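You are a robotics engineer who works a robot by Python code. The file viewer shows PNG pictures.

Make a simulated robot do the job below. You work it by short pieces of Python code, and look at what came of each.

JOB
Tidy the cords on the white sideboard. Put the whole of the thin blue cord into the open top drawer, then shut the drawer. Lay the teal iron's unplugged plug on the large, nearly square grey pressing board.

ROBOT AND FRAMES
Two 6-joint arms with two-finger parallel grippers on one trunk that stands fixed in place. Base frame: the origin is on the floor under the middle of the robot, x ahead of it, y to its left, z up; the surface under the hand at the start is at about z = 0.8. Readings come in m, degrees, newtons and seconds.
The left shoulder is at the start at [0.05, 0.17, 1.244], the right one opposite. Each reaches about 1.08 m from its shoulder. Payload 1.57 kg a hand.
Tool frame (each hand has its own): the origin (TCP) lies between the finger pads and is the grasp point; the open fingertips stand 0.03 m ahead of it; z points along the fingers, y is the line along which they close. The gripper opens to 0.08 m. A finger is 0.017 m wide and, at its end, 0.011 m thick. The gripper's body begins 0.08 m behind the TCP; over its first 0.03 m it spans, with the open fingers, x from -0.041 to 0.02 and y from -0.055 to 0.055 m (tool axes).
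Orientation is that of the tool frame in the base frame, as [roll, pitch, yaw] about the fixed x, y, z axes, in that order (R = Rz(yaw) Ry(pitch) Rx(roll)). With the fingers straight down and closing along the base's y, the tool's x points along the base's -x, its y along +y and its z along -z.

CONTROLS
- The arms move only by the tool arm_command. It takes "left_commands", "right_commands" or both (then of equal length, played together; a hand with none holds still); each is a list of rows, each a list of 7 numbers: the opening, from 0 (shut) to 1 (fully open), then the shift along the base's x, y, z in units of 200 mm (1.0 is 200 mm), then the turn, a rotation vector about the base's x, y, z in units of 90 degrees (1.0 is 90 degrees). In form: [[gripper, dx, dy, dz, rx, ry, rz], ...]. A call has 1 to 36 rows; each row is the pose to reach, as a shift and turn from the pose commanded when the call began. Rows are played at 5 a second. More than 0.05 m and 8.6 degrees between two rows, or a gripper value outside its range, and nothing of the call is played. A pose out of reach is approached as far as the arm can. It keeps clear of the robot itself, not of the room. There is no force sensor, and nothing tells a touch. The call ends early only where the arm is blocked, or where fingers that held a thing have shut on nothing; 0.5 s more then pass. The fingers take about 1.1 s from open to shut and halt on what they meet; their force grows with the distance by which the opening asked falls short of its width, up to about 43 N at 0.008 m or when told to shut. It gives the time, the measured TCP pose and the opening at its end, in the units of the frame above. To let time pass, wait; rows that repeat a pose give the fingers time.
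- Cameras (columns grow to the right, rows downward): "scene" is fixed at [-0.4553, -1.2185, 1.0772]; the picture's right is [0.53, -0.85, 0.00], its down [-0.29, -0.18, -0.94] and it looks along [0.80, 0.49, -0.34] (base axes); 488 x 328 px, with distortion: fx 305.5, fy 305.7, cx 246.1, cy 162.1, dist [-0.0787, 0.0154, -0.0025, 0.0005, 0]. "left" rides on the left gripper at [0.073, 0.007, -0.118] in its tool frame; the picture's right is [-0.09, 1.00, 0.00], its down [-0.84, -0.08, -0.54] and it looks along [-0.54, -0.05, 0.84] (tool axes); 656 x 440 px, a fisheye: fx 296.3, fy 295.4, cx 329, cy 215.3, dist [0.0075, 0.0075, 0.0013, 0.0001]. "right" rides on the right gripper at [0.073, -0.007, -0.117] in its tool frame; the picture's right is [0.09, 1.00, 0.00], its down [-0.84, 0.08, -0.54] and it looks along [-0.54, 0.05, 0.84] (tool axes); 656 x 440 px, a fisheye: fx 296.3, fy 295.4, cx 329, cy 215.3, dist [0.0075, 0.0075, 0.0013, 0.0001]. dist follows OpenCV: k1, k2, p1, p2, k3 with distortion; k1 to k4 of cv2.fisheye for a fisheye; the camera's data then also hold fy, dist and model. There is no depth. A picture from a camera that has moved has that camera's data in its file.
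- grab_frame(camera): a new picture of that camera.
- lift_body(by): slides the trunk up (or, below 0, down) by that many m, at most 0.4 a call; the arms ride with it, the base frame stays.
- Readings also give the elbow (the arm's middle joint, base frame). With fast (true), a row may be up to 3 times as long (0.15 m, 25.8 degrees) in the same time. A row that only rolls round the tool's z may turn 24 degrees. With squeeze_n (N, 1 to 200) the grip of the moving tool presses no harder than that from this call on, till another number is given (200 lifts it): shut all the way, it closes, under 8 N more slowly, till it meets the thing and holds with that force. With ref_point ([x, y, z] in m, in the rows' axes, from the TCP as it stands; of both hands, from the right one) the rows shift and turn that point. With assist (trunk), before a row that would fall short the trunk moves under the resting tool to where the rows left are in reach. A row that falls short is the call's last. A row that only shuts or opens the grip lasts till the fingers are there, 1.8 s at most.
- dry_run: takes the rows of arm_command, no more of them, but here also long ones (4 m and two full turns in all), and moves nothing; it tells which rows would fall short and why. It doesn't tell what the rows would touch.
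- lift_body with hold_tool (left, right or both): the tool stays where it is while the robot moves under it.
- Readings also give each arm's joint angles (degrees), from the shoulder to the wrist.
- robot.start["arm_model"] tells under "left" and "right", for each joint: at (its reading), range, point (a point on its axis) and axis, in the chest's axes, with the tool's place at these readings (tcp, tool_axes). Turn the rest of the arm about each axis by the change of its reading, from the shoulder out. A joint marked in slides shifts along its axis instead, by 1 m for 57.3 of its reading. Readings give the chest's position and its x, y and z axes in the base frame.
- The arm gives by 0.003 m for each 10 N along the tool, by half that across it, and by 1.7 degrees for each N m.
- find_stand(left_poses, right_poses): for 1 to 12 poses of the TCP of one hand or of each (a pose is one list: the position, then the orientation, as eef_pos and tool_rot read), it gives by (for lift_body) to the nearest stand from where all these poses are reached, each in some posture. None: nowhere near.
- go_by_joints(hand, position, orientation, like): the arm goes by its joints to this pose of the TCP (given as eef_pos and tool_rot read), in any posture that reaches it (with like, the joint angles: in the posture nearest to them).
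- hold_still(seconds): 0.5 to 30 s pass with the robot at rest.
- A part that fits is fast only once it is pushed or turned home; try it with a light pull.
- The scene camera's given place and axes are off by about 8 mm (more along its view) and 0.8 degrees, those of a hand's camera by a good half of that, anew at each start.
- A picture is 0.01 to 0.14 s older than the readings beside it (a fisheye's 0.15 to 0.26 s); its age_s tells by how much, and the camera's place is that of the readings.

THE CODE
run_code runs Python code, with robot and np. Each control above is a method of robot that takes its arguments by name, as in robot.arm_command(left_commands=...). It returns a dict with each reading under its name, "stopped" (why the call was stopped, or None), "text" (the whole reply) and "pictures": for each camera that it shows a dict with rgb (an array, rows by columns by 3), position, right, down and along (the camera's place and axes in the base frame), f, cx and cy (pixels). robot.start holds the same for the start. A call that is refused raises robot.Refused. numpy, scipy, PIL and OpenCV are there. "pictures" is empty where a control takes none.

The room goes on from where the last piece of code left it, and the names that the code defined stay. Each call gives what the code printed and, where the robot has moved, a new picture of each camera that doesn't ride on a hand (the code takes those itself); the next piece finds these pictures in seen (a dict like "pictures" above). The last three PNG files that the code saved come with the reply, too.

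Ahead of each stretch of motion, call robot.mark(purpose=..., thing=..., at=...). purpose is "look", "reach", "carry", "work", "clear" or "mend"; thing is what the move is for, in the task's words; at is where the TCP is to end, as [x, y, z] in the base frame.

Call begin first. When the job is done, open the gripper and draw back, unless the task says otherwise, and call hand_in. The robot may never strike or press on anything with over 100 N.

Request:
begin()

```text
The code runs in /workdir/runs/start0.
t: 0.0
left_eef_pos: [0.7928, 0.1699, 1.023]
left_tool_rot: [179.9, -0.1, 179.9]
left_grip_width: 0.0796
left_joint angles: [0.0, 0.0, 8.9, 10.7, 0.0, -90.0, 0.0]
left_elbow: [0.6913, 0.169, 1.243]
right_eef_pos: [0.5279, -0.6267, 1.0225]
right_tool_rot: [180.0, -0.1, -180.0]
right_grip_width: 0.0801
right_joint angles: [43.8, 0.0, 6.6, 8.3, 0.0, -89.9, -43.8]
right_elbow: [0.4535, -0.5561, 1.2448]
trunk travel left (down, up): [-0.749, 0.221]
chest position: [-0.0006, 0.0001, 1.2429]
chest axes: [[1.0, 0.0004, -0.0006], [-0.0004, 1.0, 0.0006], [0.0006, -0.0006, 1.0]]
at 0 s; pictures: scene
```

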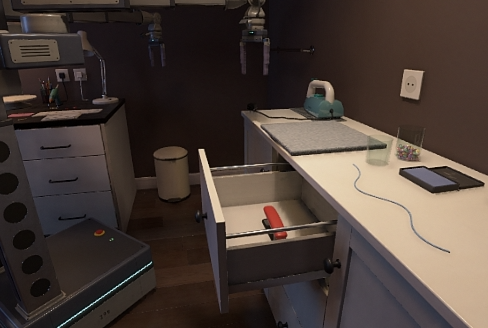

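```python
from PIL import Image
import cv2, json
print({k:(v if k not in('pictures',) else list(v.keys())) for k,v in robot.start.items()})
P={}
for c in ['scene','left','right']:
    r=robot.grab_frame(camera=c)
    p=r['pictures'][c]; P[c]=p
    print(c,{k:v for k,v in p.items() if k!='rgb'})
    im=Image.fromarray(p['rgb']); s=3 if c=='scene' else 2
    im.resize((im.width*s,im.height*s),Image.LANCZOS).save(c+'0.png')
```

```text
{'stopped': None, 'text': 't: 0.0\nleft_eef_pos: [0.7928, 0.1699, 1.023]\nleft_tool_rot: [179.9, -0.1, 179.9]\nleft_grip_width: 0.0796\nleft_joint angles: [0.0, 0.0, 8.9, 10.7, 0.0, -90.0, 0.0]\nleft_elbow: [0.6913, 0.169, 1.243]\nright_eef_pos: [0.5279, -0.6267, 1.0225]\nright_tool_rot: [180.0, -0.1, -180.0]\nright_grip_width: 0.0801\nright_joint angles: [43.8, 0.0, 6.6, 8.3, 0.0, -89.9, -43.8]\nright_elbow: [0.4535, -0.5561, 1.2448]\ntrunk travel left (down, up): [-0.749, 0.221]\nchest position: [-0.0006, 0.0001, 1.2429]\nchest axes: [[1.0, 0.0004, -0.0006], [-0.0004, 1.0, 0.0006], [0.0006, -0.0006, 1.0]]', 't': 0.0, 'left_eef_pos': [0.7928, 0.1699, 1.023], 'left_tool_rot': [179.9, -0.1, 179.9], 'left_grip_width': 0.0796, 'left_joint angles': [0.0, 0.0, 8.9, 10.7, 0.0, -90.0, 0.0], 'left_elbow': [0.6913, 0.169, 1.243], 'right_eef_pos': [0.5279, -0.6267, 1.0225], 'right_tool_rot': [180.0, -0.1, -180.0], 'right_grip_width': 0.0801, 'right_joint angles': [43.8, 0.0, 6.6, 8.3, 0.0, -89.9, -43.8], 'right_elbow': [0.4535, -0.5561, 1.2448], 'trunk travel left (down, up)': [-0.749, 0.221], 'chest position': [-0.0006, 0.0001, 1.2429], 'chest axes': [[1.0, 0.0004, -0.0006], [-0.0004, 1.0, 0.0006], [0.0006, -0.0006, 1.0]], 'pictures': ['scene', 'right', 'left'], 'arm_model': {'left': {'at': [0.0, 0.0, 8.89, 10.74, 0.0, -90.0, 0.0], 'range': [[-107.0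, 107.0], [0.0, 0.0], [0.0, 14.0], [0.0, 14.0], [-164.0, 164.0], [-115.0, 115.0], [-172.0, 172.0]], 'point': [[0.0493, 0.1707, -0.1094], [0.0493, 0.1708, 0.0006], [0.4844, 0.1708, 0.0009], [0.6918, 0.1708, 0.001], [0.6918, 0.1708, 0.001], [0.7918, 0.1708, 0.001], [0.7919, 0.1708, -0.064]], 'axis': [[-0.0006, 0.0006, 1.0], [0.0, 0.0, 0.0], [1.0, 0.0, 0.0006], [1.0, 0.0, 0.0006], [-1.0, 0.0, -0.0006], [0.0, -1.0, 0.0006], [-0.0005, 0.0006, 1.0]], 'slides': [False, False, True, True, False, False, False], 'tcp': [0.792, 0.1707, -0.219], 'tool_axes': [[-1.0, 0.0, -0.0005], [0.0, 1.0, -0.0006], [0.0005, -0.0006, -1.0]]}, 'right': {'at': [43.76, 0.0, 6.57, 8.31, 0.04, -89.93, -43.81], 'range': [[-107.0, 107.0], [0.0, 0.0], [0.0, 14.0], [0.0, 14.0], [-164.0, 164.0], [-115.0, 115.0], [-172.0, 172.0]], 'point': [[0.0493, -0.1693, -0.1092], [0.0493, -0.1692, 0.0008], [0.3344, -0.4422, 0.0012], [0.4536, -0.5564, 0.0013], [0.4536, -0.5564, 0.0013], [0.5258, -0.6256, 0.0014], [0.5259, -0.6256, -0.0636]], 'axis': [[0.0006, -0.0006, -1.0], [0.0, 0.0, 0.0], [0.7223, -0.6916, 0.0009], [0.7223, -0.6916, 0.0009], [0.7223, -0.6916, 0.0009], [-0.6916, -0.7223, -0.0006], [0.0019, -0.001, -1.0]], 'slides': [False, False, True, True, False, False, False], 'tcp': [0.5262, -0.6258, -0.2186], 'tool_axes': [[-1.0, -0.0009, -0.0019], [-0.0009, 1.0, -0.001], [0.0019, -0.001, -1.0]]}}}
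scene {'position': array([-0.4553, -1.2185,  1.0772]), 'right': array([ 0.5263, -0.8503,  0.    ]), 'down': array([-0.2897, -0.1793, -0.9402]), 'along': array([ 0.7994,  0.4948, -0.3408]), 'f': 305.5, 'cx': 246.1, 'cy': 162.1, 'fy': 305.7, 'dist': array([-0.0787,  0.0154, -0.0025,  0.0005,  0.    ]), 'model': 'radial', 'age_s': 0.089}
left {'position': array([0.7192, 0.1773, 1.1421]), 'right': array([ 0.0888,  0.9961, -0.001 ]), 'down': array([ 0.8383, -0.0743,  0.5402]), 'along': array([ 0.538 , -0.0488, -0.8416]), 'f': 296.3, 'cx': 329.0, 'cy': 215.3, 'fy': 295.4, 'dist': array([0.0075, 0.0075, 0.0013, 0.0001]), 'model': 'fisheye', 'age_s': 0.177}
right {'position': array([ 0.4537, -0.6331,  1.1419]), 'right': array([-0.0923,  0.9957,  0.0019]), 'down': array([0.8367, 0.0766, 0.5422]), 'along': array([ 0.5397,  0.0516, -0.8403]), 'f': 296.3, 'cx': 329.0, 'cy': 215.3, 'fy': 295.4, 'dist': array([0.0075, 0.0075, 0.0013, 0.0001]), 'model': 'fisheye', 'age_s': 0.224}
at 0 s; pictures: scene0.png, left0.png, right0.png
```

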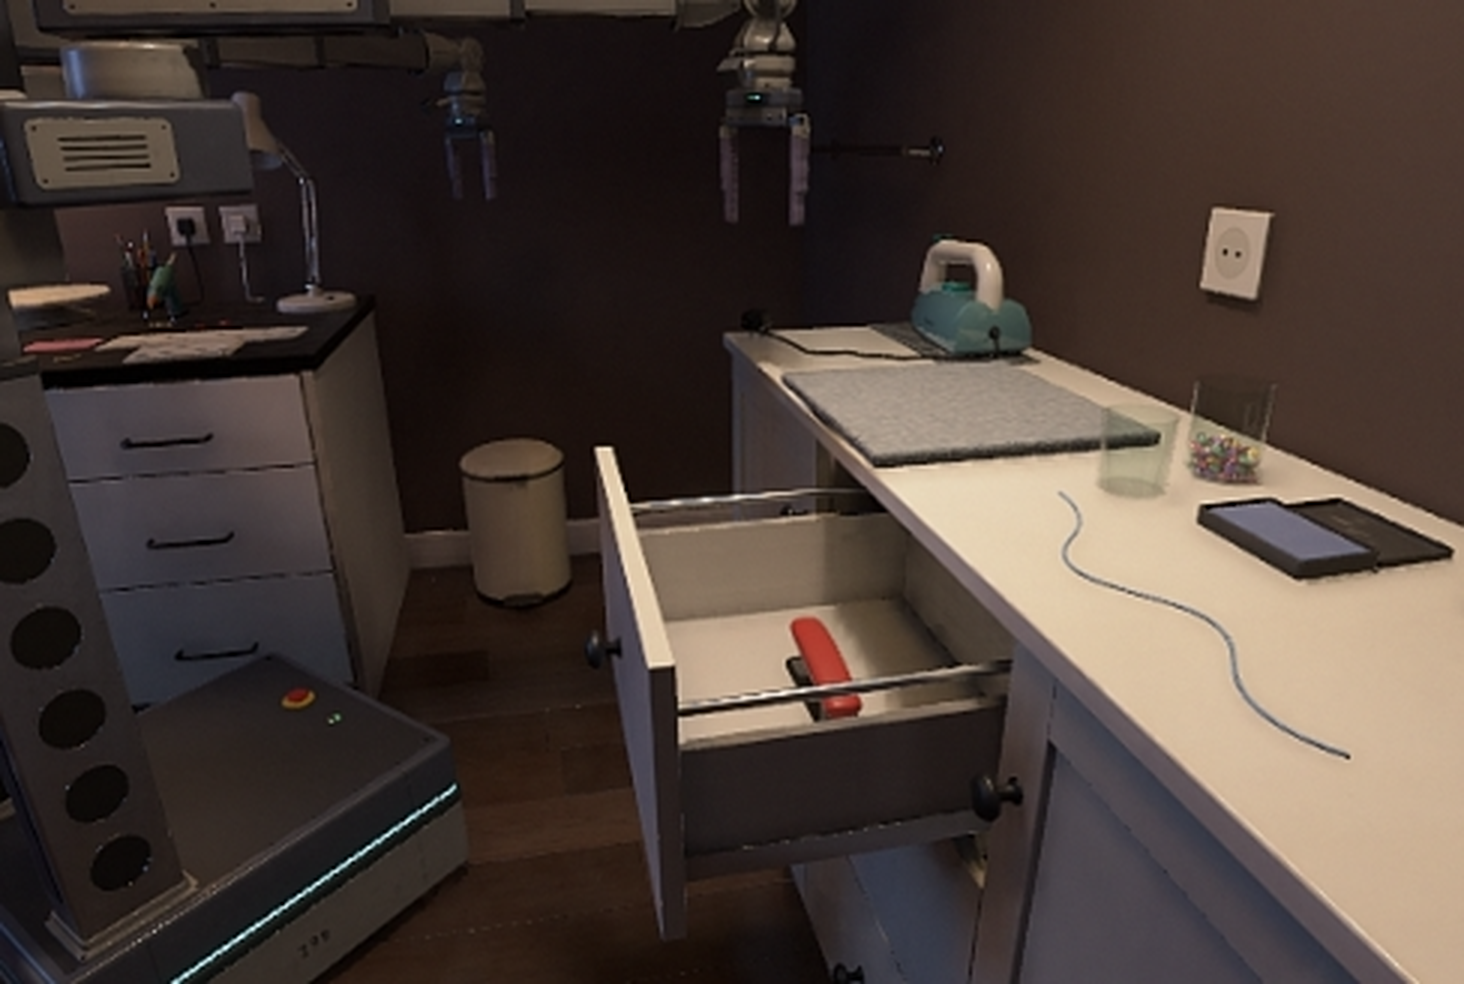

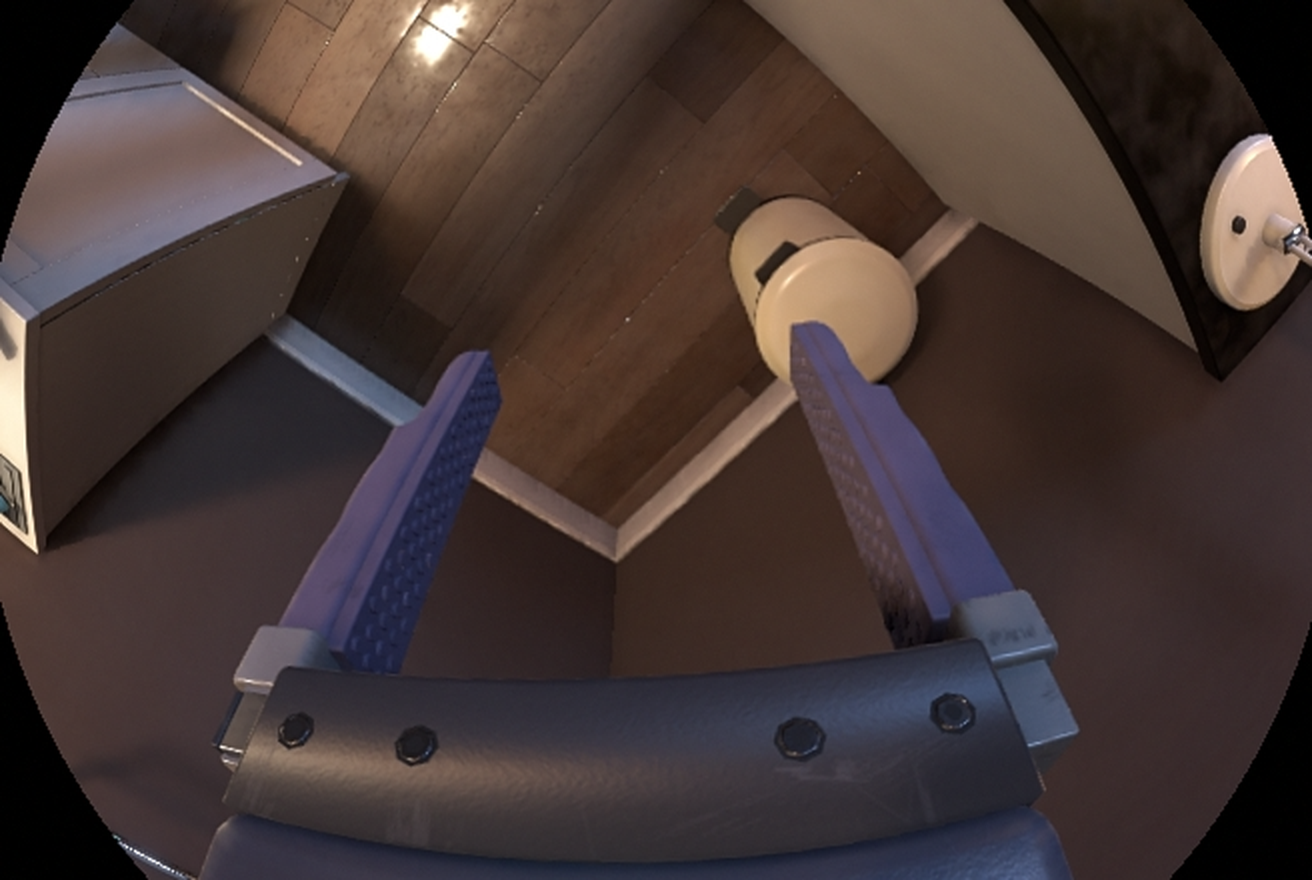

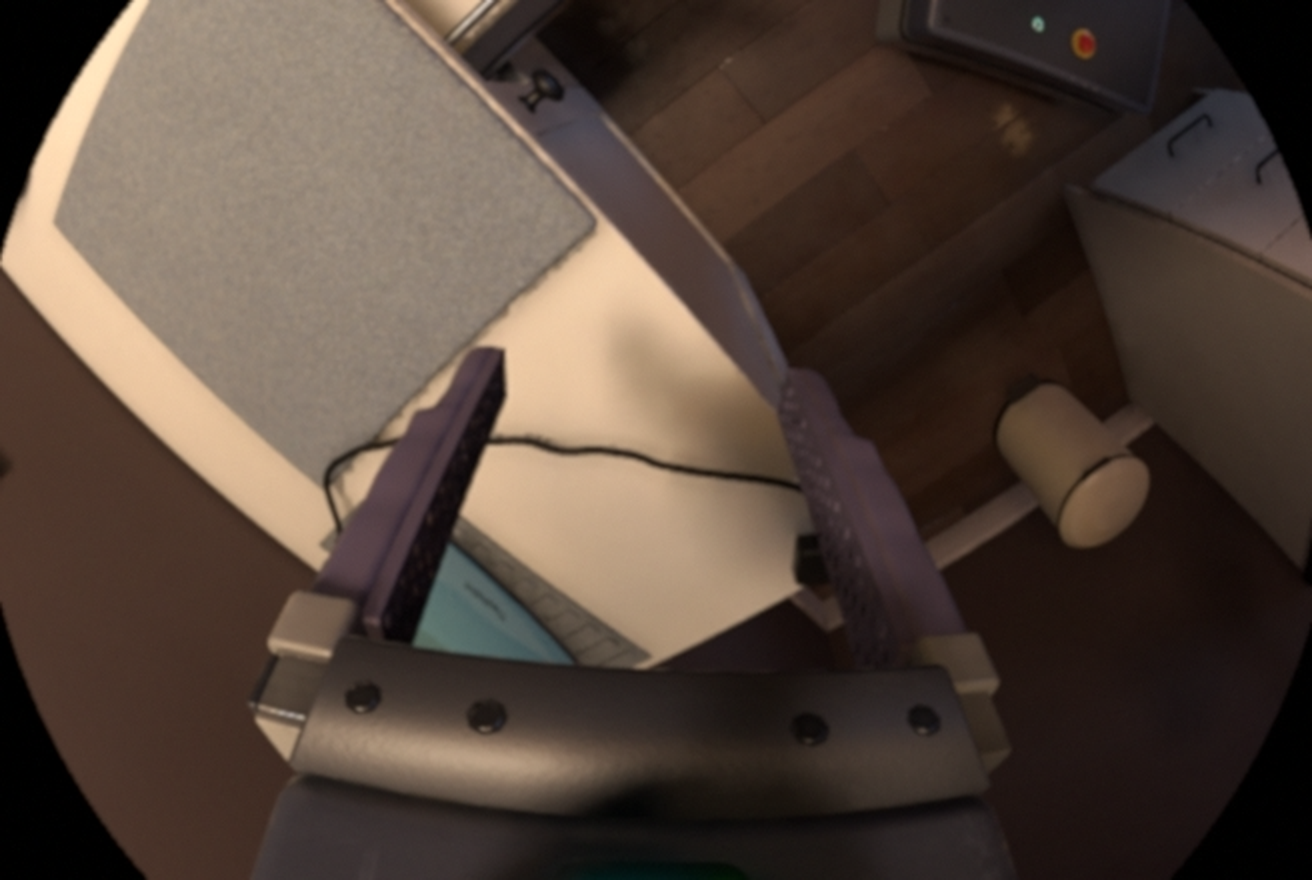

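```python
from scipy.spatial.transform import Rotation as Rot
def Kof(p): return np.array([[p['f'],0,p['cx']],[0,p.get('fy',p['f']),p['cy']],[0,0,1.]])
def ray(p,uv):
    uv=np.array(uv,float).reshape(-1,1,2)
    if p['model']=='fisheye': n=cv2.fisheye.undistortPoints(uv,Kof(p),np.array(p['dist'],float))
    else: n=cv2.undistortPoints(uv,Kof(p),np.array(p['dist'],float))
    n=n.reshape(-1,2)
    d=n[:,:1]*p['right']+n[:,1:]*p['down']+p['along']
    return d/np.linalg.norm(d,axis=1,keepdims=True)
def onz(p,uv,z):
    d=ray(p,uv); t=(z-p['position'][2])/d[:,2]
    return p['position']+d*t[:,None]
def proj(p,X):
    X=np.array(X,float).reshape(-1,3)-p['position']
    C=np.stack([X@p['right'],X@p['down'],X@p['along']],1)
    if p['model']=='fisheye':
        r=np.hypot(C[:,0],C[:,1]); th=np.arctan2(r,C[:,2]); k=p['dist']
        td=th*(1+k[0]*th**2+k[1]*th**4+k[2]*th**6+k[3]*th**8)
        return np.stack([p['cx']+p['f']*td*C[:,0]/np.maximum(r,1e-9),p['cy']+p['fy']*td*C[:,1]/np.maximum(r,1e-9)],1)
    return cv2.projectPoints(C,np.zeros(3),np.zeros(3),Kof(p),np.array(p['dist'],float))[0].reshape(-1,2)
def tri(obs):
    A=np.zeros((3,3));b=np.zeros(3)
    for p,uv in obs:
        d=ray(p,uv)[0];M=np.eye(3)-np.outer(d,d);A+=M;b+=M@p['position']
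    X=np.linalg.solve(A,b)
    return X,[float(np.linalg.norm(np.cross(X-p['position'],ray(p,uv)[0]))) for p,uv in obs]
np.set_printoptions(precision=4,suppress=True)
S=P['scene'];R0=P['right']
def s3(u,v): return [(u+.5)/3-.5,(v+.5)/3-.5]
def s2(u,v): return [(u+.5)/2-.5,(v+.5)/2-.5]
print('board far front corner',tri([(S,s3(783,374)),(R0,s2(596,222))]))
print('board near back corner',tri([(S,s3(1160,433)),(R0,s2(55,220))]))
print('top far front corner',tri([(S,s3(724,334)),(P['left'],s2(40,315))]))
for z in (0.8,):
  print('front edge',onz(S,[s3(724,334),s3(870,476),s3(1020,615),s3(1400,965)],z))
  print('cord',onz(S,[s3(1061,492),s3(1079,520),s3(1065,552),s3(1090,578),s3(1160,600),s3(1220,627),s3(1237,682),s3(1280,727),s3(1349,757)],z))
  print('plug',onz(S,[s3(755,328)],z))
  print('glass',onz(S,[s3(1133,488),s3(1223,475)],z))
  print('pad',onz(S,[s3(1200,520),s3(1298,578),s3(1450,558),s3(1338,503)],z))
print(robot.dry_run(right_commands=[[1,0,0,-0.2,0,0,0],[1,0,0,-0.4,0,0,0],[1,0,0,-0.6,0,0,0],[1,0,0,-0.8,0,0,0]])['text'])
```

```text
board far front corner (array([ 0.5317, -0.6652,  0.8176]), [0.0059872846962829756, 0.005987284696283159])
board near back corner (array([ 0.5136, -1.1156,  0.812 ]), [0.0062166505074720746, 0.006216650507472236])
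top far front corner (array([ 0.7679, -0.4235,  0.7985]), [0.01277269972242624, 0.012772699722426117])
front edge [[ 0.8123 -0.4042  0.8   ]
 [ 0.284  -0.9023  0.8   ]
 [ 0.0844 -1.0974  0.8   ]
 [-0.1212 -1.3009  0.8   ]]
cord [[ 0.3333 -1.0642  0.8   ]
 [ 0.2735 -1.093   0.8   ]
 [ 0.2019 -1.0985  0.8   ]
 [ 0.165  -1.1246  0.8   ]
 [ 0.154  -1.1732  0.8   ]
 [ 0.1333 -1.2127  0.8   ]
 [ 0.0666 -1.228   0.8   ]
 [ 0.0292 -1.2521  0.8   ]
 [ 0.0173 -1.2845  0.8   ]]
plug [[ 0.8873 -0.419   0.8   ]]
glass [[ 0.3782 -1.1178  0.8   ]
 [ 0.4614 -1.1857  0.8   ]]
pad [[ 0.3258 -1.1798  0.8   ]
 [ 0.2415 -1.2549  0.8   ]
 [ 0.3416 -1.3578  0.8   ]
 [ 0.4331 -1.2821  0.8   ]]
right hand would fall short: row 1, 2, 3, 4 (row 1: the arm can't take that pose from this posture; short by 0.039 m and 0.0 degrees; no clear posture reaches the last pose from here; with assist the robot looks for a place from which the rows are in reach)
at 0 s; pictures: scene
```

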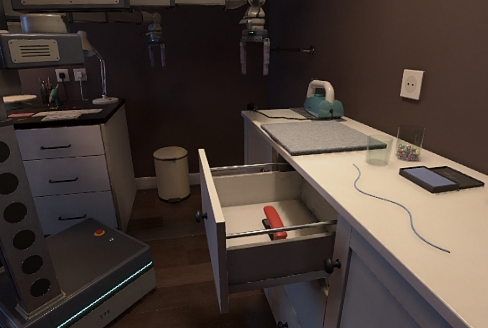

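```python
def avg(cam,n=6):
    ps=[robot.grab_frame(camera=cam)['pictures'][cam] for _ in range(n)]
    p=dict(ps[-1]); p['rgb']=np.mean([q['rgb'].astype(float) for q in ps],0).round().astype(np.uint8); return p
def crop(p,box,s,name,g=1.0,marks=None,grid=None):
    a=p['rgb'] if isinstance(p,dict) else p
    a=(255*(a/255.)**g).astype(np.uint8)
    im=Image.fromarray(a).crop(box); im=im.resize((im.width*s,im.height*s),Image.BICUBIC)
    a=np.array(im)
    if grid:
        for x in range((box[0]//grid+1)*grid,box[2],grid):
            X=int((x+.5-box[0])*s); cv2.line(a,(X,0),(X,10),(255,255,0),1); cv2.putText(a,str(x),(X-12,24),0,0.42,(255,255,0),1)
        for y in range((box[1]//grid+1)*grid,box[3],grid):
            Y=int((y+.5-box[1])*s); cv2.line(a,(0,Y),(10,Y),(255,255,0),1); cv2.putText(a,str(y),(12,Y+4),0,0.42,(255,255,0),1)
    if marks is not None:
        for m in marks:
            cv2.drawMarker(a,(int((m[0]+.5-box[0])*s),int((m[1]+.5-box[1])*s)),(0,255,0),cv2.MARKER_CROSS,9,1)
    Image.fromarray(a).save(name)
S=avg('scene'); R0=avg('right',3); L0=avg('left',3)
st=robot.start
tips=[]
for h in('left','right'):
    e=np.array(st[h+'_eef_pos'])
    for sy in(-1,1): tips.append(e+[0,sy*0.0455,-0.03])
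m=proj(S,tips);print(m)
crop(S,(130,10,360,150),6,'a.png',0.6,m,10)
crop(S,(185,135,365,320),6,'b.png',0.7,None,10)
```

```text
[[159.5761  68.5348]
 [148.5469  68.2679]
 [260.9449  77.0458]
 [239.5383  76.044 ]]
at 0 s; pictures: a.png, b.png
```

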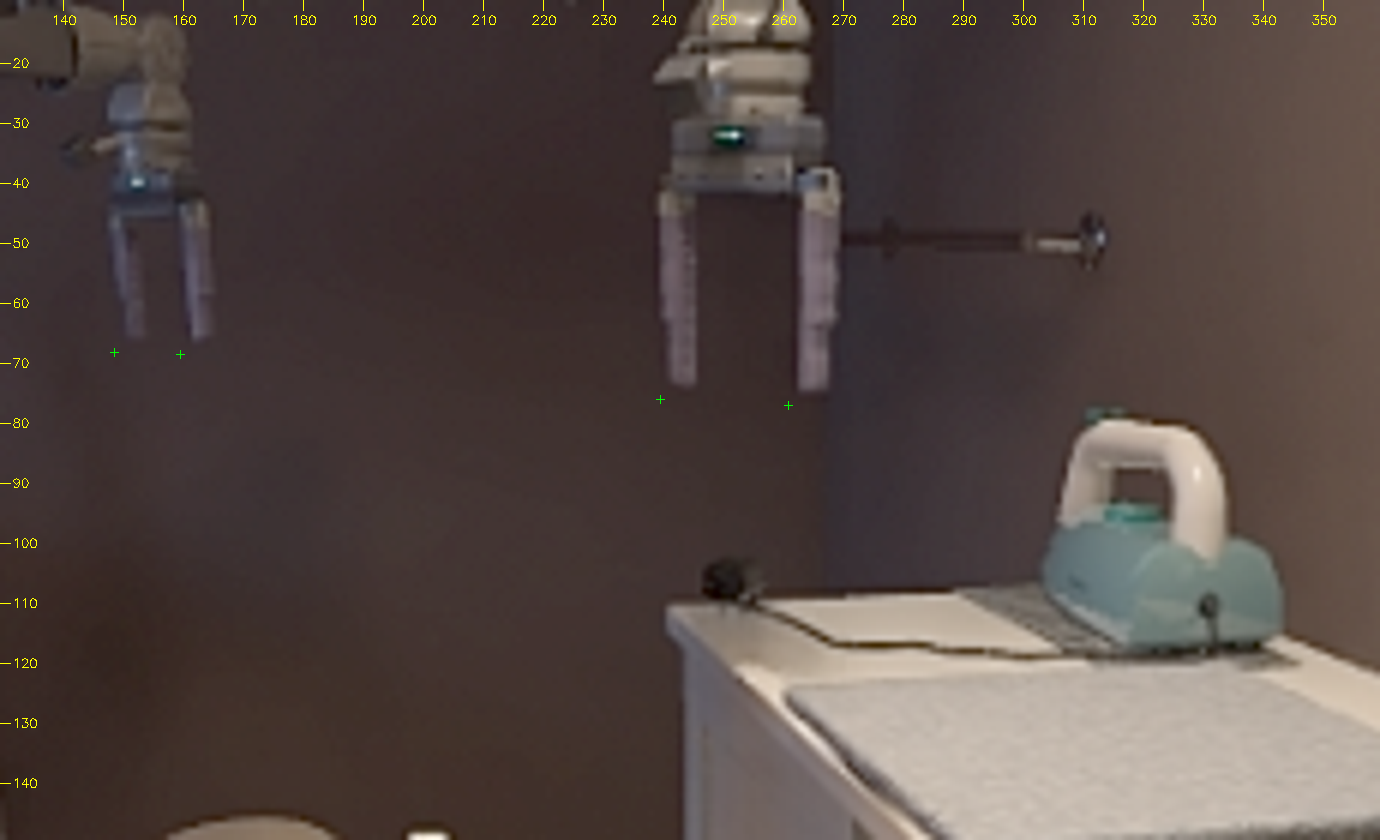

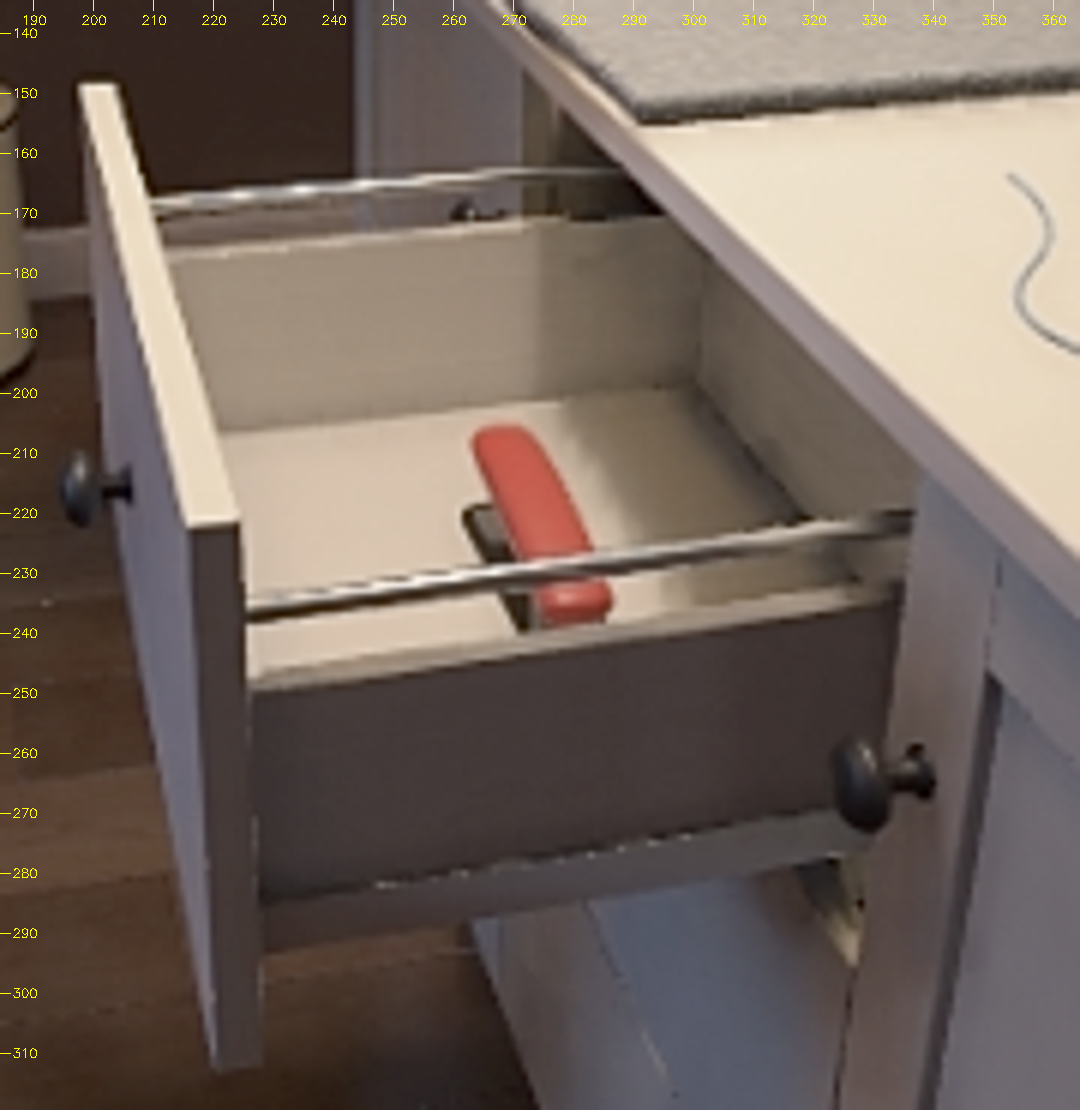

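```python
from scipy.optimize import least_squares
def adj(p,x):
    q=dict(p);R=Rot.from_rotvec(x[:3]).as_matrix()
    for k in('right','down','along'): q[k]=R@p[k]
    q['position']=p['position']+(x[3:6] if len(x)>3 else 0); return q
obs=np.array([(163,66),(152,65.7),(265,74.4),(243.3,73.5)])
f=lambda x:np.r_[((proj(adj(S,x),tips)-obs)/0.4).ravel(),x[:3]/0.012,x[3:]/0.007]
xs=least_squares(f,np.zeros(6)).x;print(xs)
Sc=adj(S,xs)
print('board far front corner',tri([(Sc,s3(783,374)),(R0,s2(596,222))]))
print('board near back corner',tri([(Sc,s3(1160,433)),(R0,s2(55,220))]))
print('top far front corner',tri([(Sc,(240.7,110.3)),(L0,s2(40,315))]))
z=0.8
E=onz(Sc,[(240.7,110.3),(268,135),(290,156),(364.5,229),s3(1400,965)],z);print('front edge',E)
print('edge from right',onz(R0,[s2(400,0),s2(600,212),s2(700,322),s2(775,405)],z))
C=onz(Sc,[s3(1061,492),s3(1079,520),s3(1065,552),s3(1090,578),s3(1160,600),s3(1220,627),s3(1237,682),s3(1280,727),s3(1349,757)],z);print('cord',C,np.r_[0,np.cumsum(np.linalg.norm(np.diff(C,axis=0),axis=1))],np.linalg.norm(C[:,:2]-[.05,-.17],axis=1))
print('plug',onz(Sc,[(250.5,109)],z),tri([(Sc,(250.5,106)),(R0,s2(820,560))]))
print('glass',onz(Sc,[s3(1133,488),s3(1223,475)],z))
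print('pad',onz(Sc,[s3(1200,520),s3(1298,578),s3(1450,558),s3(1338,503)],z))
print('drawer front top',onz(Sc,[(197.6,148.6),(203.6,148.4),(215.8,222.5),(224.3,221.7)],0.775))
print('desk corner',tri([(Sc,s3(305,368)),(R0,s2(1068,187))]),tri([(Sc,s3(372,295)),(L0,s2(1222,380))]))
```

```text
[-0.0035  0.0057  0.009  -0.0012  0.0036 -0.0016]
board far front corner (array([ 0.5293, -0.6593,  0.8096]), [0.0017021016117976808, 0.0017021016117975789])
board near back corner (array([ 0.5113, -1.1077,  0.8099]), [0.000299711947039092, 0.00029971194703916815])
top far front corner (array([ 0.7633, -0.4109,  0.7969]), [0.0040389386034324305, 0.004038938603432606])
front edge [[ 0.7653 -0.4126  0.8   ]
 [ 0.4388 -0.7381  0.8   ]
 [ 0.2784 -0.8936  0.8   ]
 [ 0.0082 -1.1522  0.8   ]
 [-0.1271 -1.2943  0.8   ]]
edge from right [[ 0.4006 -0.7822  0.8   ]
 [ 0.5263 -0.6596  0.8   ]
 [ 0.5905 -0.5939  0.8   ]
 [ 0.6451 -0.5356  0.8   ]]
cord [[ 0.3107 -1.0582  0.8   ]
 [ 0.2536 -1.0867  0.8   ]
 [ 0.1846 -1.0925  0.8   ]
 [ 0.1493 -1.1183  0.8   ]
 [ 0.1395 -1.166   0.8   ]
 [ 0.12   -1.205   0.8   ]
 [ 0.0555 -1.2206  0.8   ]
 [ 0.0194 -1.2447  0.8   ]
 [ 0.0083 -1.2767  0.8   ]] [0.     0.0638 0.133  0.1767 0.2254 0.269  0.3354 0.3787 0.4126] [0.9257 0.939  0.9323 0.9535 1.     1.0373 1.0506 1.0751 1.1075]
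plug [[ 0.8194 -0.4347  0.8   ]] (array([ 0.7595, -0.4759,  0.8279]), [0.003991400983814013, 0.0039914009838141334])
glass [[ 0.3547 -1.1102  0.8   ]
 [ 0.4359 -1.1758  0.8   ]]
pad [[ 0.3055 -1.1712  0.8   ]
 [ 0.2256 -1.2454  0.8   ]
 [ 0.324  -1.3453  0.8   ]
 [ 0.4105 -1.2702  0.8   ]]
drawer front top [[ 0.2527 -0.5819  0.775 ]
 [ 0.2647 -0.597   0.775 ]
 [-0.0725 -0.9059  0.775 ]
 [-0.0617 -0.9175  0.775 ]]
desk corner (array([ 0.3471, -0.1784,  0.7412]), [0.15710619792558253, 0.15710619792558267]) (array([0.9603, 0.7504, 0.7475]), [0.0008826658241221553, 0.0008826658241224752])
at 0 s; pictures: none, as the robot has not moved
```

```python
from scipy.spatial.transform import Slerp
U=np.array([1,1,0])/2**.5; N=np.array([-1,1,0])/2**.5; Z=np.array([0,0,1.])
def un(X): X=np.array(X).reshape(-1,3); return np.stack([X@U,X@N,X[:,2]],1)
def xyz(u,n,z): return u*U+n*N+z*Z
def ori(head,tilt):
    h,t=np.radians([head,tilt]); d=np.array([np.cos(h),np.sin(h),0])
    z=-np.cos(t)*Z+np.sin(t)*d; x=-np.cos(t)*d-np.sin(t)*Z
    return Rot.from_matrix(np.stack([x,np.cross(z,x),z],1))
last=robot.start
def pose(r=None):
    r=r or last
    return np.array(r['right_eef_pos']),Rot.from_euler('xyz',r['right_tool_rot'],degrees=True)
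def show(r):
    global last; last=r
    print({k:r.get(k) for k in('t','stopped','right_eef_pos','right_tool_rot','right_grip_width','right_joint angles','chest position')})
    ex=[l for l in r['text'].split('\n') if not l.startswith(('t:','left_','right_','chest','trunk travel'))]
    if ex: print(ex)
LW=0.22
def plan(way,g0,step=0.04,ang=7.5,ease=True):
    """way: list of (tcp_xy, Rotation, grip); the wrist keeps its height"""
    p0,Rs=pose(); w0=p0-LW*Rs.apply(Z)
    W=[w0];RR=[Rs];G=[g0]
    for xy,R,g in way:
        w=np.r_[np.array(xy)[:2],0]-LW*R.apply(Z); w[2]=w0[2]; W.append(w);RR.append(R);G.append(g)
    T=[0]
    for i in range(1,len(W)):
        dp=np.linalg.norm(W[i]+LW*RR[i].apply(Z)-W[i-1]-LW*RR[i-1].apply(Z))
        T.append(T[-1]+max(dp/step,np.linalg.norm(W[i]-W[i-1])/step,np.degrees((RR[i]*RR[i-1].inv()).magnitude())/ang,1e-3))
    n=int(np.ceil(T[-1]))
    v=np.ones(n)
    if ease and n>=2: v=np.r_[.35,.7,np.ones(n-2),.7,.35]
    s=np.cumsum(v)/v.sum()*T[-1]; s[-1]=T[-1]; s=np.minimum(s,T[-1])
    sl=Slerp(T,Rot.concatenate(RR)); W=np.array(W); rows=[]
    for t in s:
        R=sl(t); w=np.array([np.interp(t,T,W[:,k]) for k in range(3)])
        rows.append([float(np.interp(t,T,G))]+list((w+LW*R.apply(Z)-p0)/0.2)+list(np.degrees((R*Rs.inv()).as_rotvec())/90))
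    return [[float(x) for x in r] for r in rows]
Rg=ori(-101,28); tip=np.array([0.142,-1.15,0.8]); tcp=tip-0.03*Rg.apply(Z)
rows=plan([(tcp,Rg,0.5)],1.0)
d=robot.dry_run(right_commands=rows)['text'];print(len(rows),d)
if 'fall short:' not in d:
    robot.mark(purpose='reach',thing='thin blue cord',at=[float(tcp[0]),float(tcp[1]),0.831])
    show(robot.arm_command(right_commands=rows))
    R1=avg('right',4); S1=avg('scene')
    crop(R1,(0,0,656,440),2,'a.png',1,proj(R1,C),20)
```

```text
18 every row is in reach
{'t': 4.5, 'stopped': None, 'right_eef_pos': [0.1424, -1.1385, 1.048], 'right_tool_rot': [-180.0, 28.1, 79.1], 'right_grip_width': 0.041, 'right_joint angles': [82.7, 0.0, 13.4, 13.6, -9.5, -63.4, 20.5], 'chest position': [0.0006, -0.0012, 1.2421]}
["right joints allow a turn about the tool's z of: [150.0, -190.0]"]
at 4 s; pictures: scene, a.png
```

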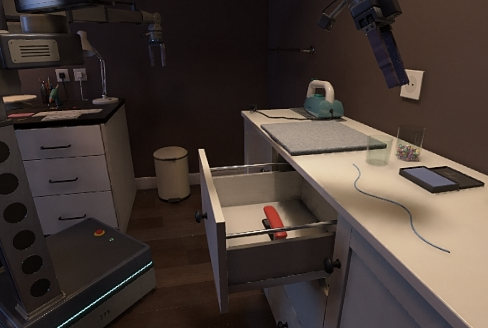

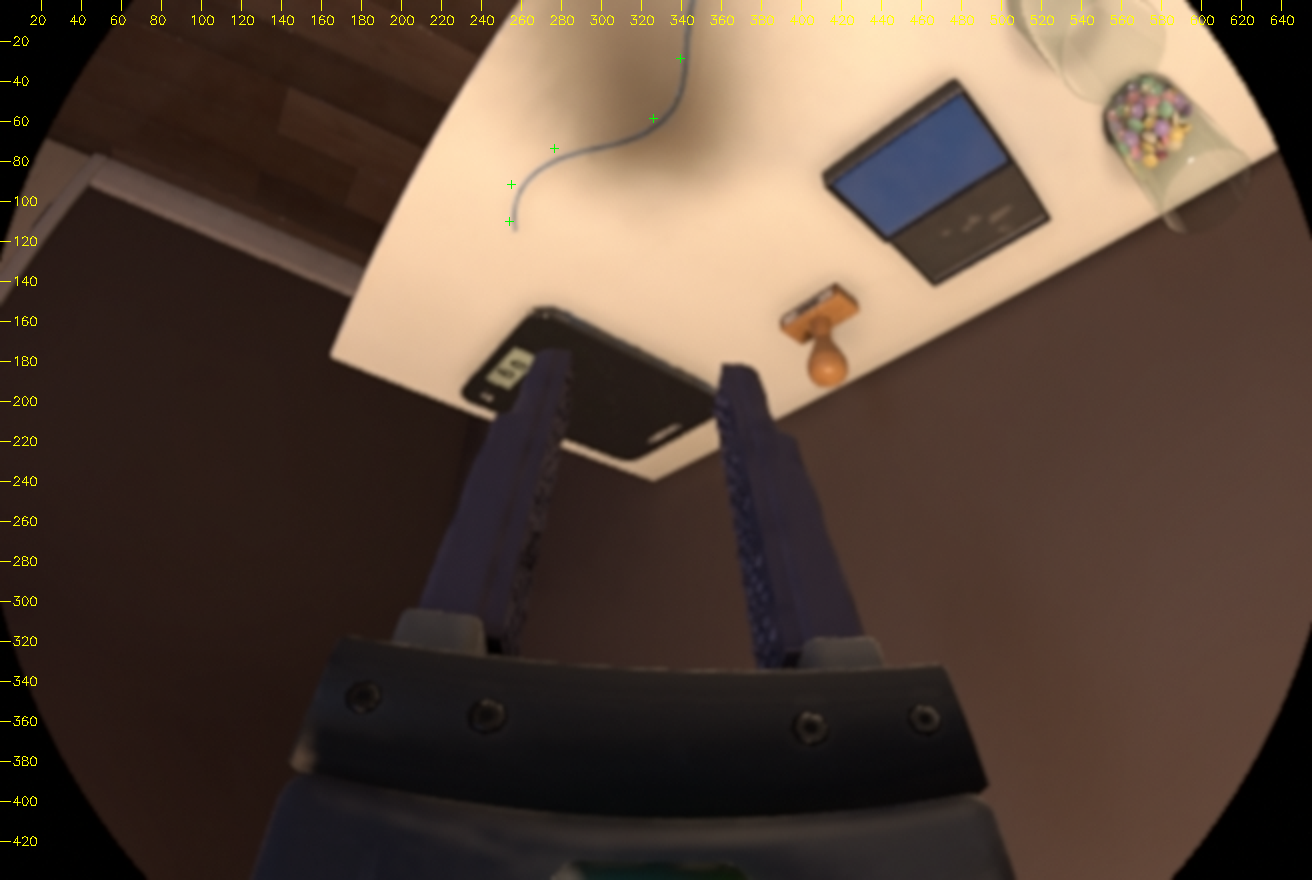

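```python
print('desk near corner',onz(Sc,[s3(305,362)],0.7475))
show(robot.lift_body(by=-0.18))
R2=avg('right',4); S2=avg('scene')
crop(R2,(0,0,656,440),2,'a.png',1,proj(R2,C),20)
def tipsof(r):
    p,R=pose(r); w=r['right_grip_width']
    return np.array([p+R.apply([sx*0.0085,sy*(w/2+t),0.03]) for sy in(-1,1) for t in(0,0.011) for sx in(-1,1)])
r2=last
crop(S2,(330,110,470,265),7,'b.png',0.8,proj(Sc,tipsof(last)),10)
```

```text
desk near corner [[0.4139 0.1984 0.7475]]
{'t': 7.1, 'stopped': None, 'right_eef_pos': [0.1418, -1.1382, 0.8689], 'right_tool_rot': [-179.9, 28.1, 79.1], 'right_grip_width': 0.041, 'right_joint angles': [82.6, 0.0, 13.5, 13.5, -9.6, -63.4, 20.5], 'chest position': [0.0009, -0.0018, 1.064]}
at 7 s; pictures: scene, a.png, b.png
```

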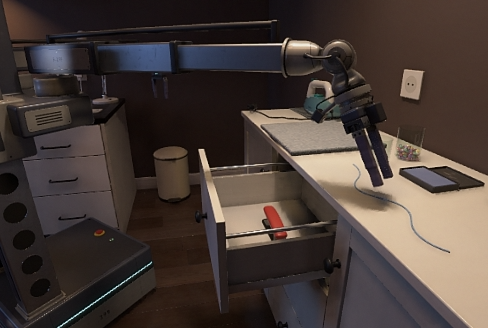

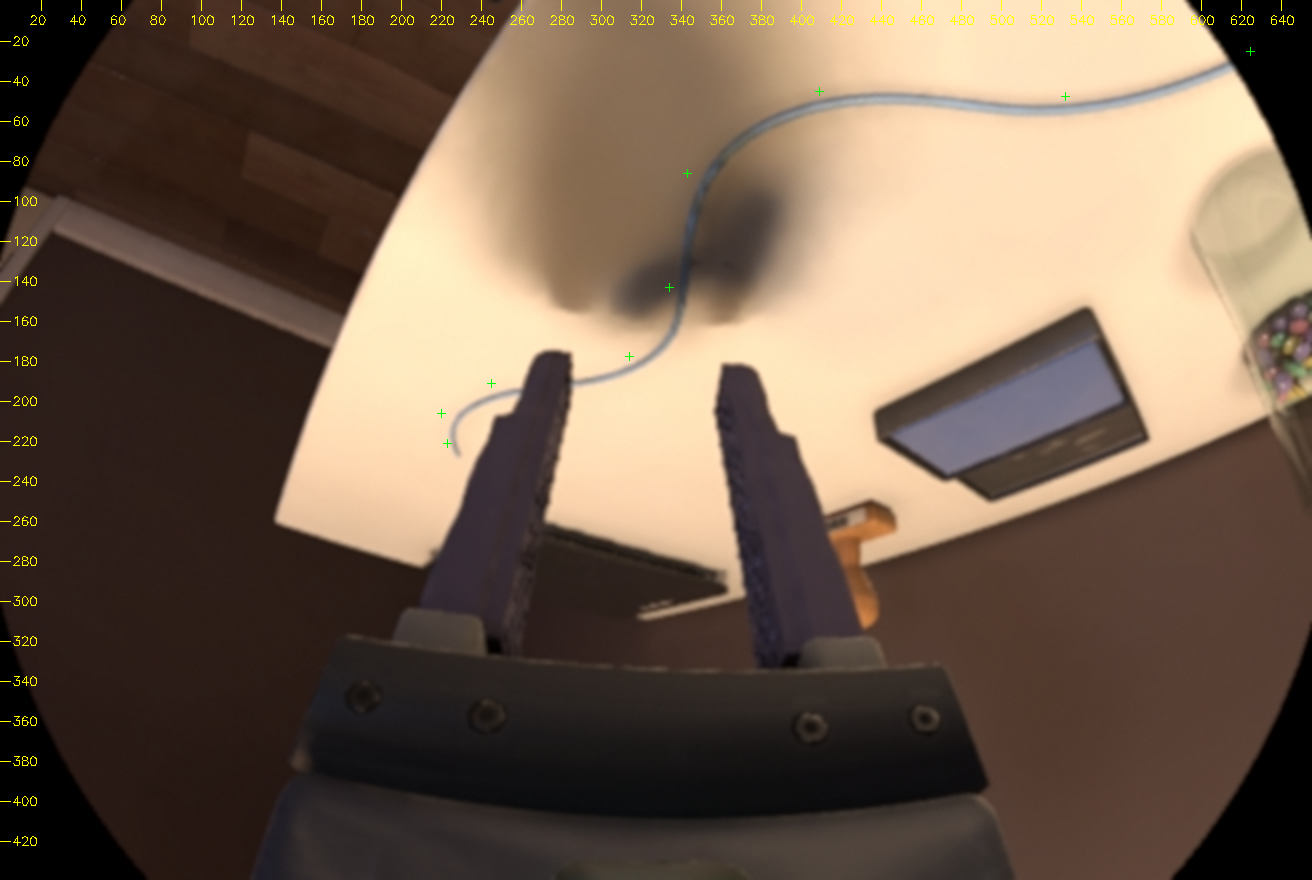

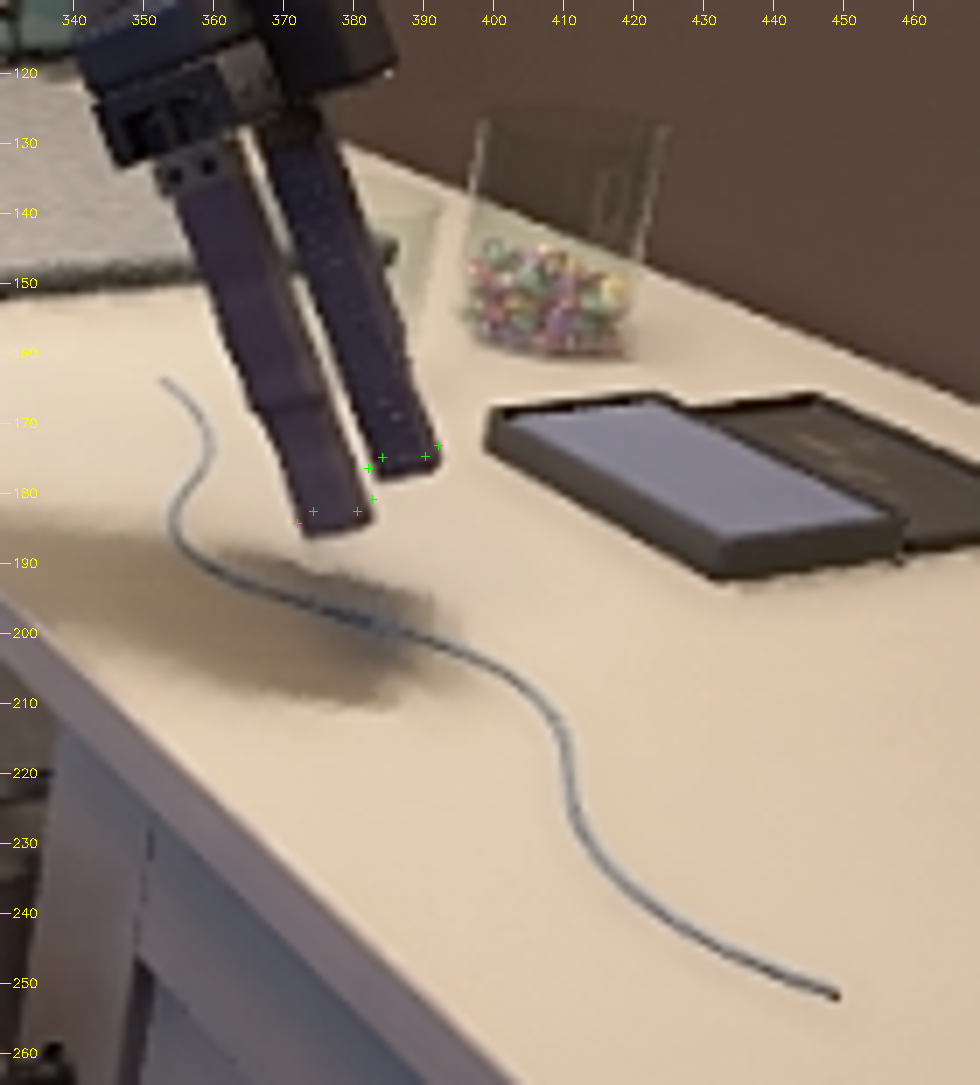

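```python
crop(R2,(200,140,400,250),7,'a.png',0.8,proj(R2,tipsof(last)),10)
crop(R2,(420,140,590,260),7,'b.png',0.8,None,10)
crop(R1,(400,25,540,155),7,'c.png',0.8,None,10)
print(proj(R2,tipsof(last)))
```

```text
[[291.3946 191.8769]
 [292.4173 164.7956]
 [272.5272 190.4787]
 [272.6223 163.4411]
 [362.1339 197.604 ]
 [366.6192 171.1079]
 [380.5476 199.2204]
 [385.8643 173.0643]]
at 7 s; pictures: a.png, b.png, c.png
```

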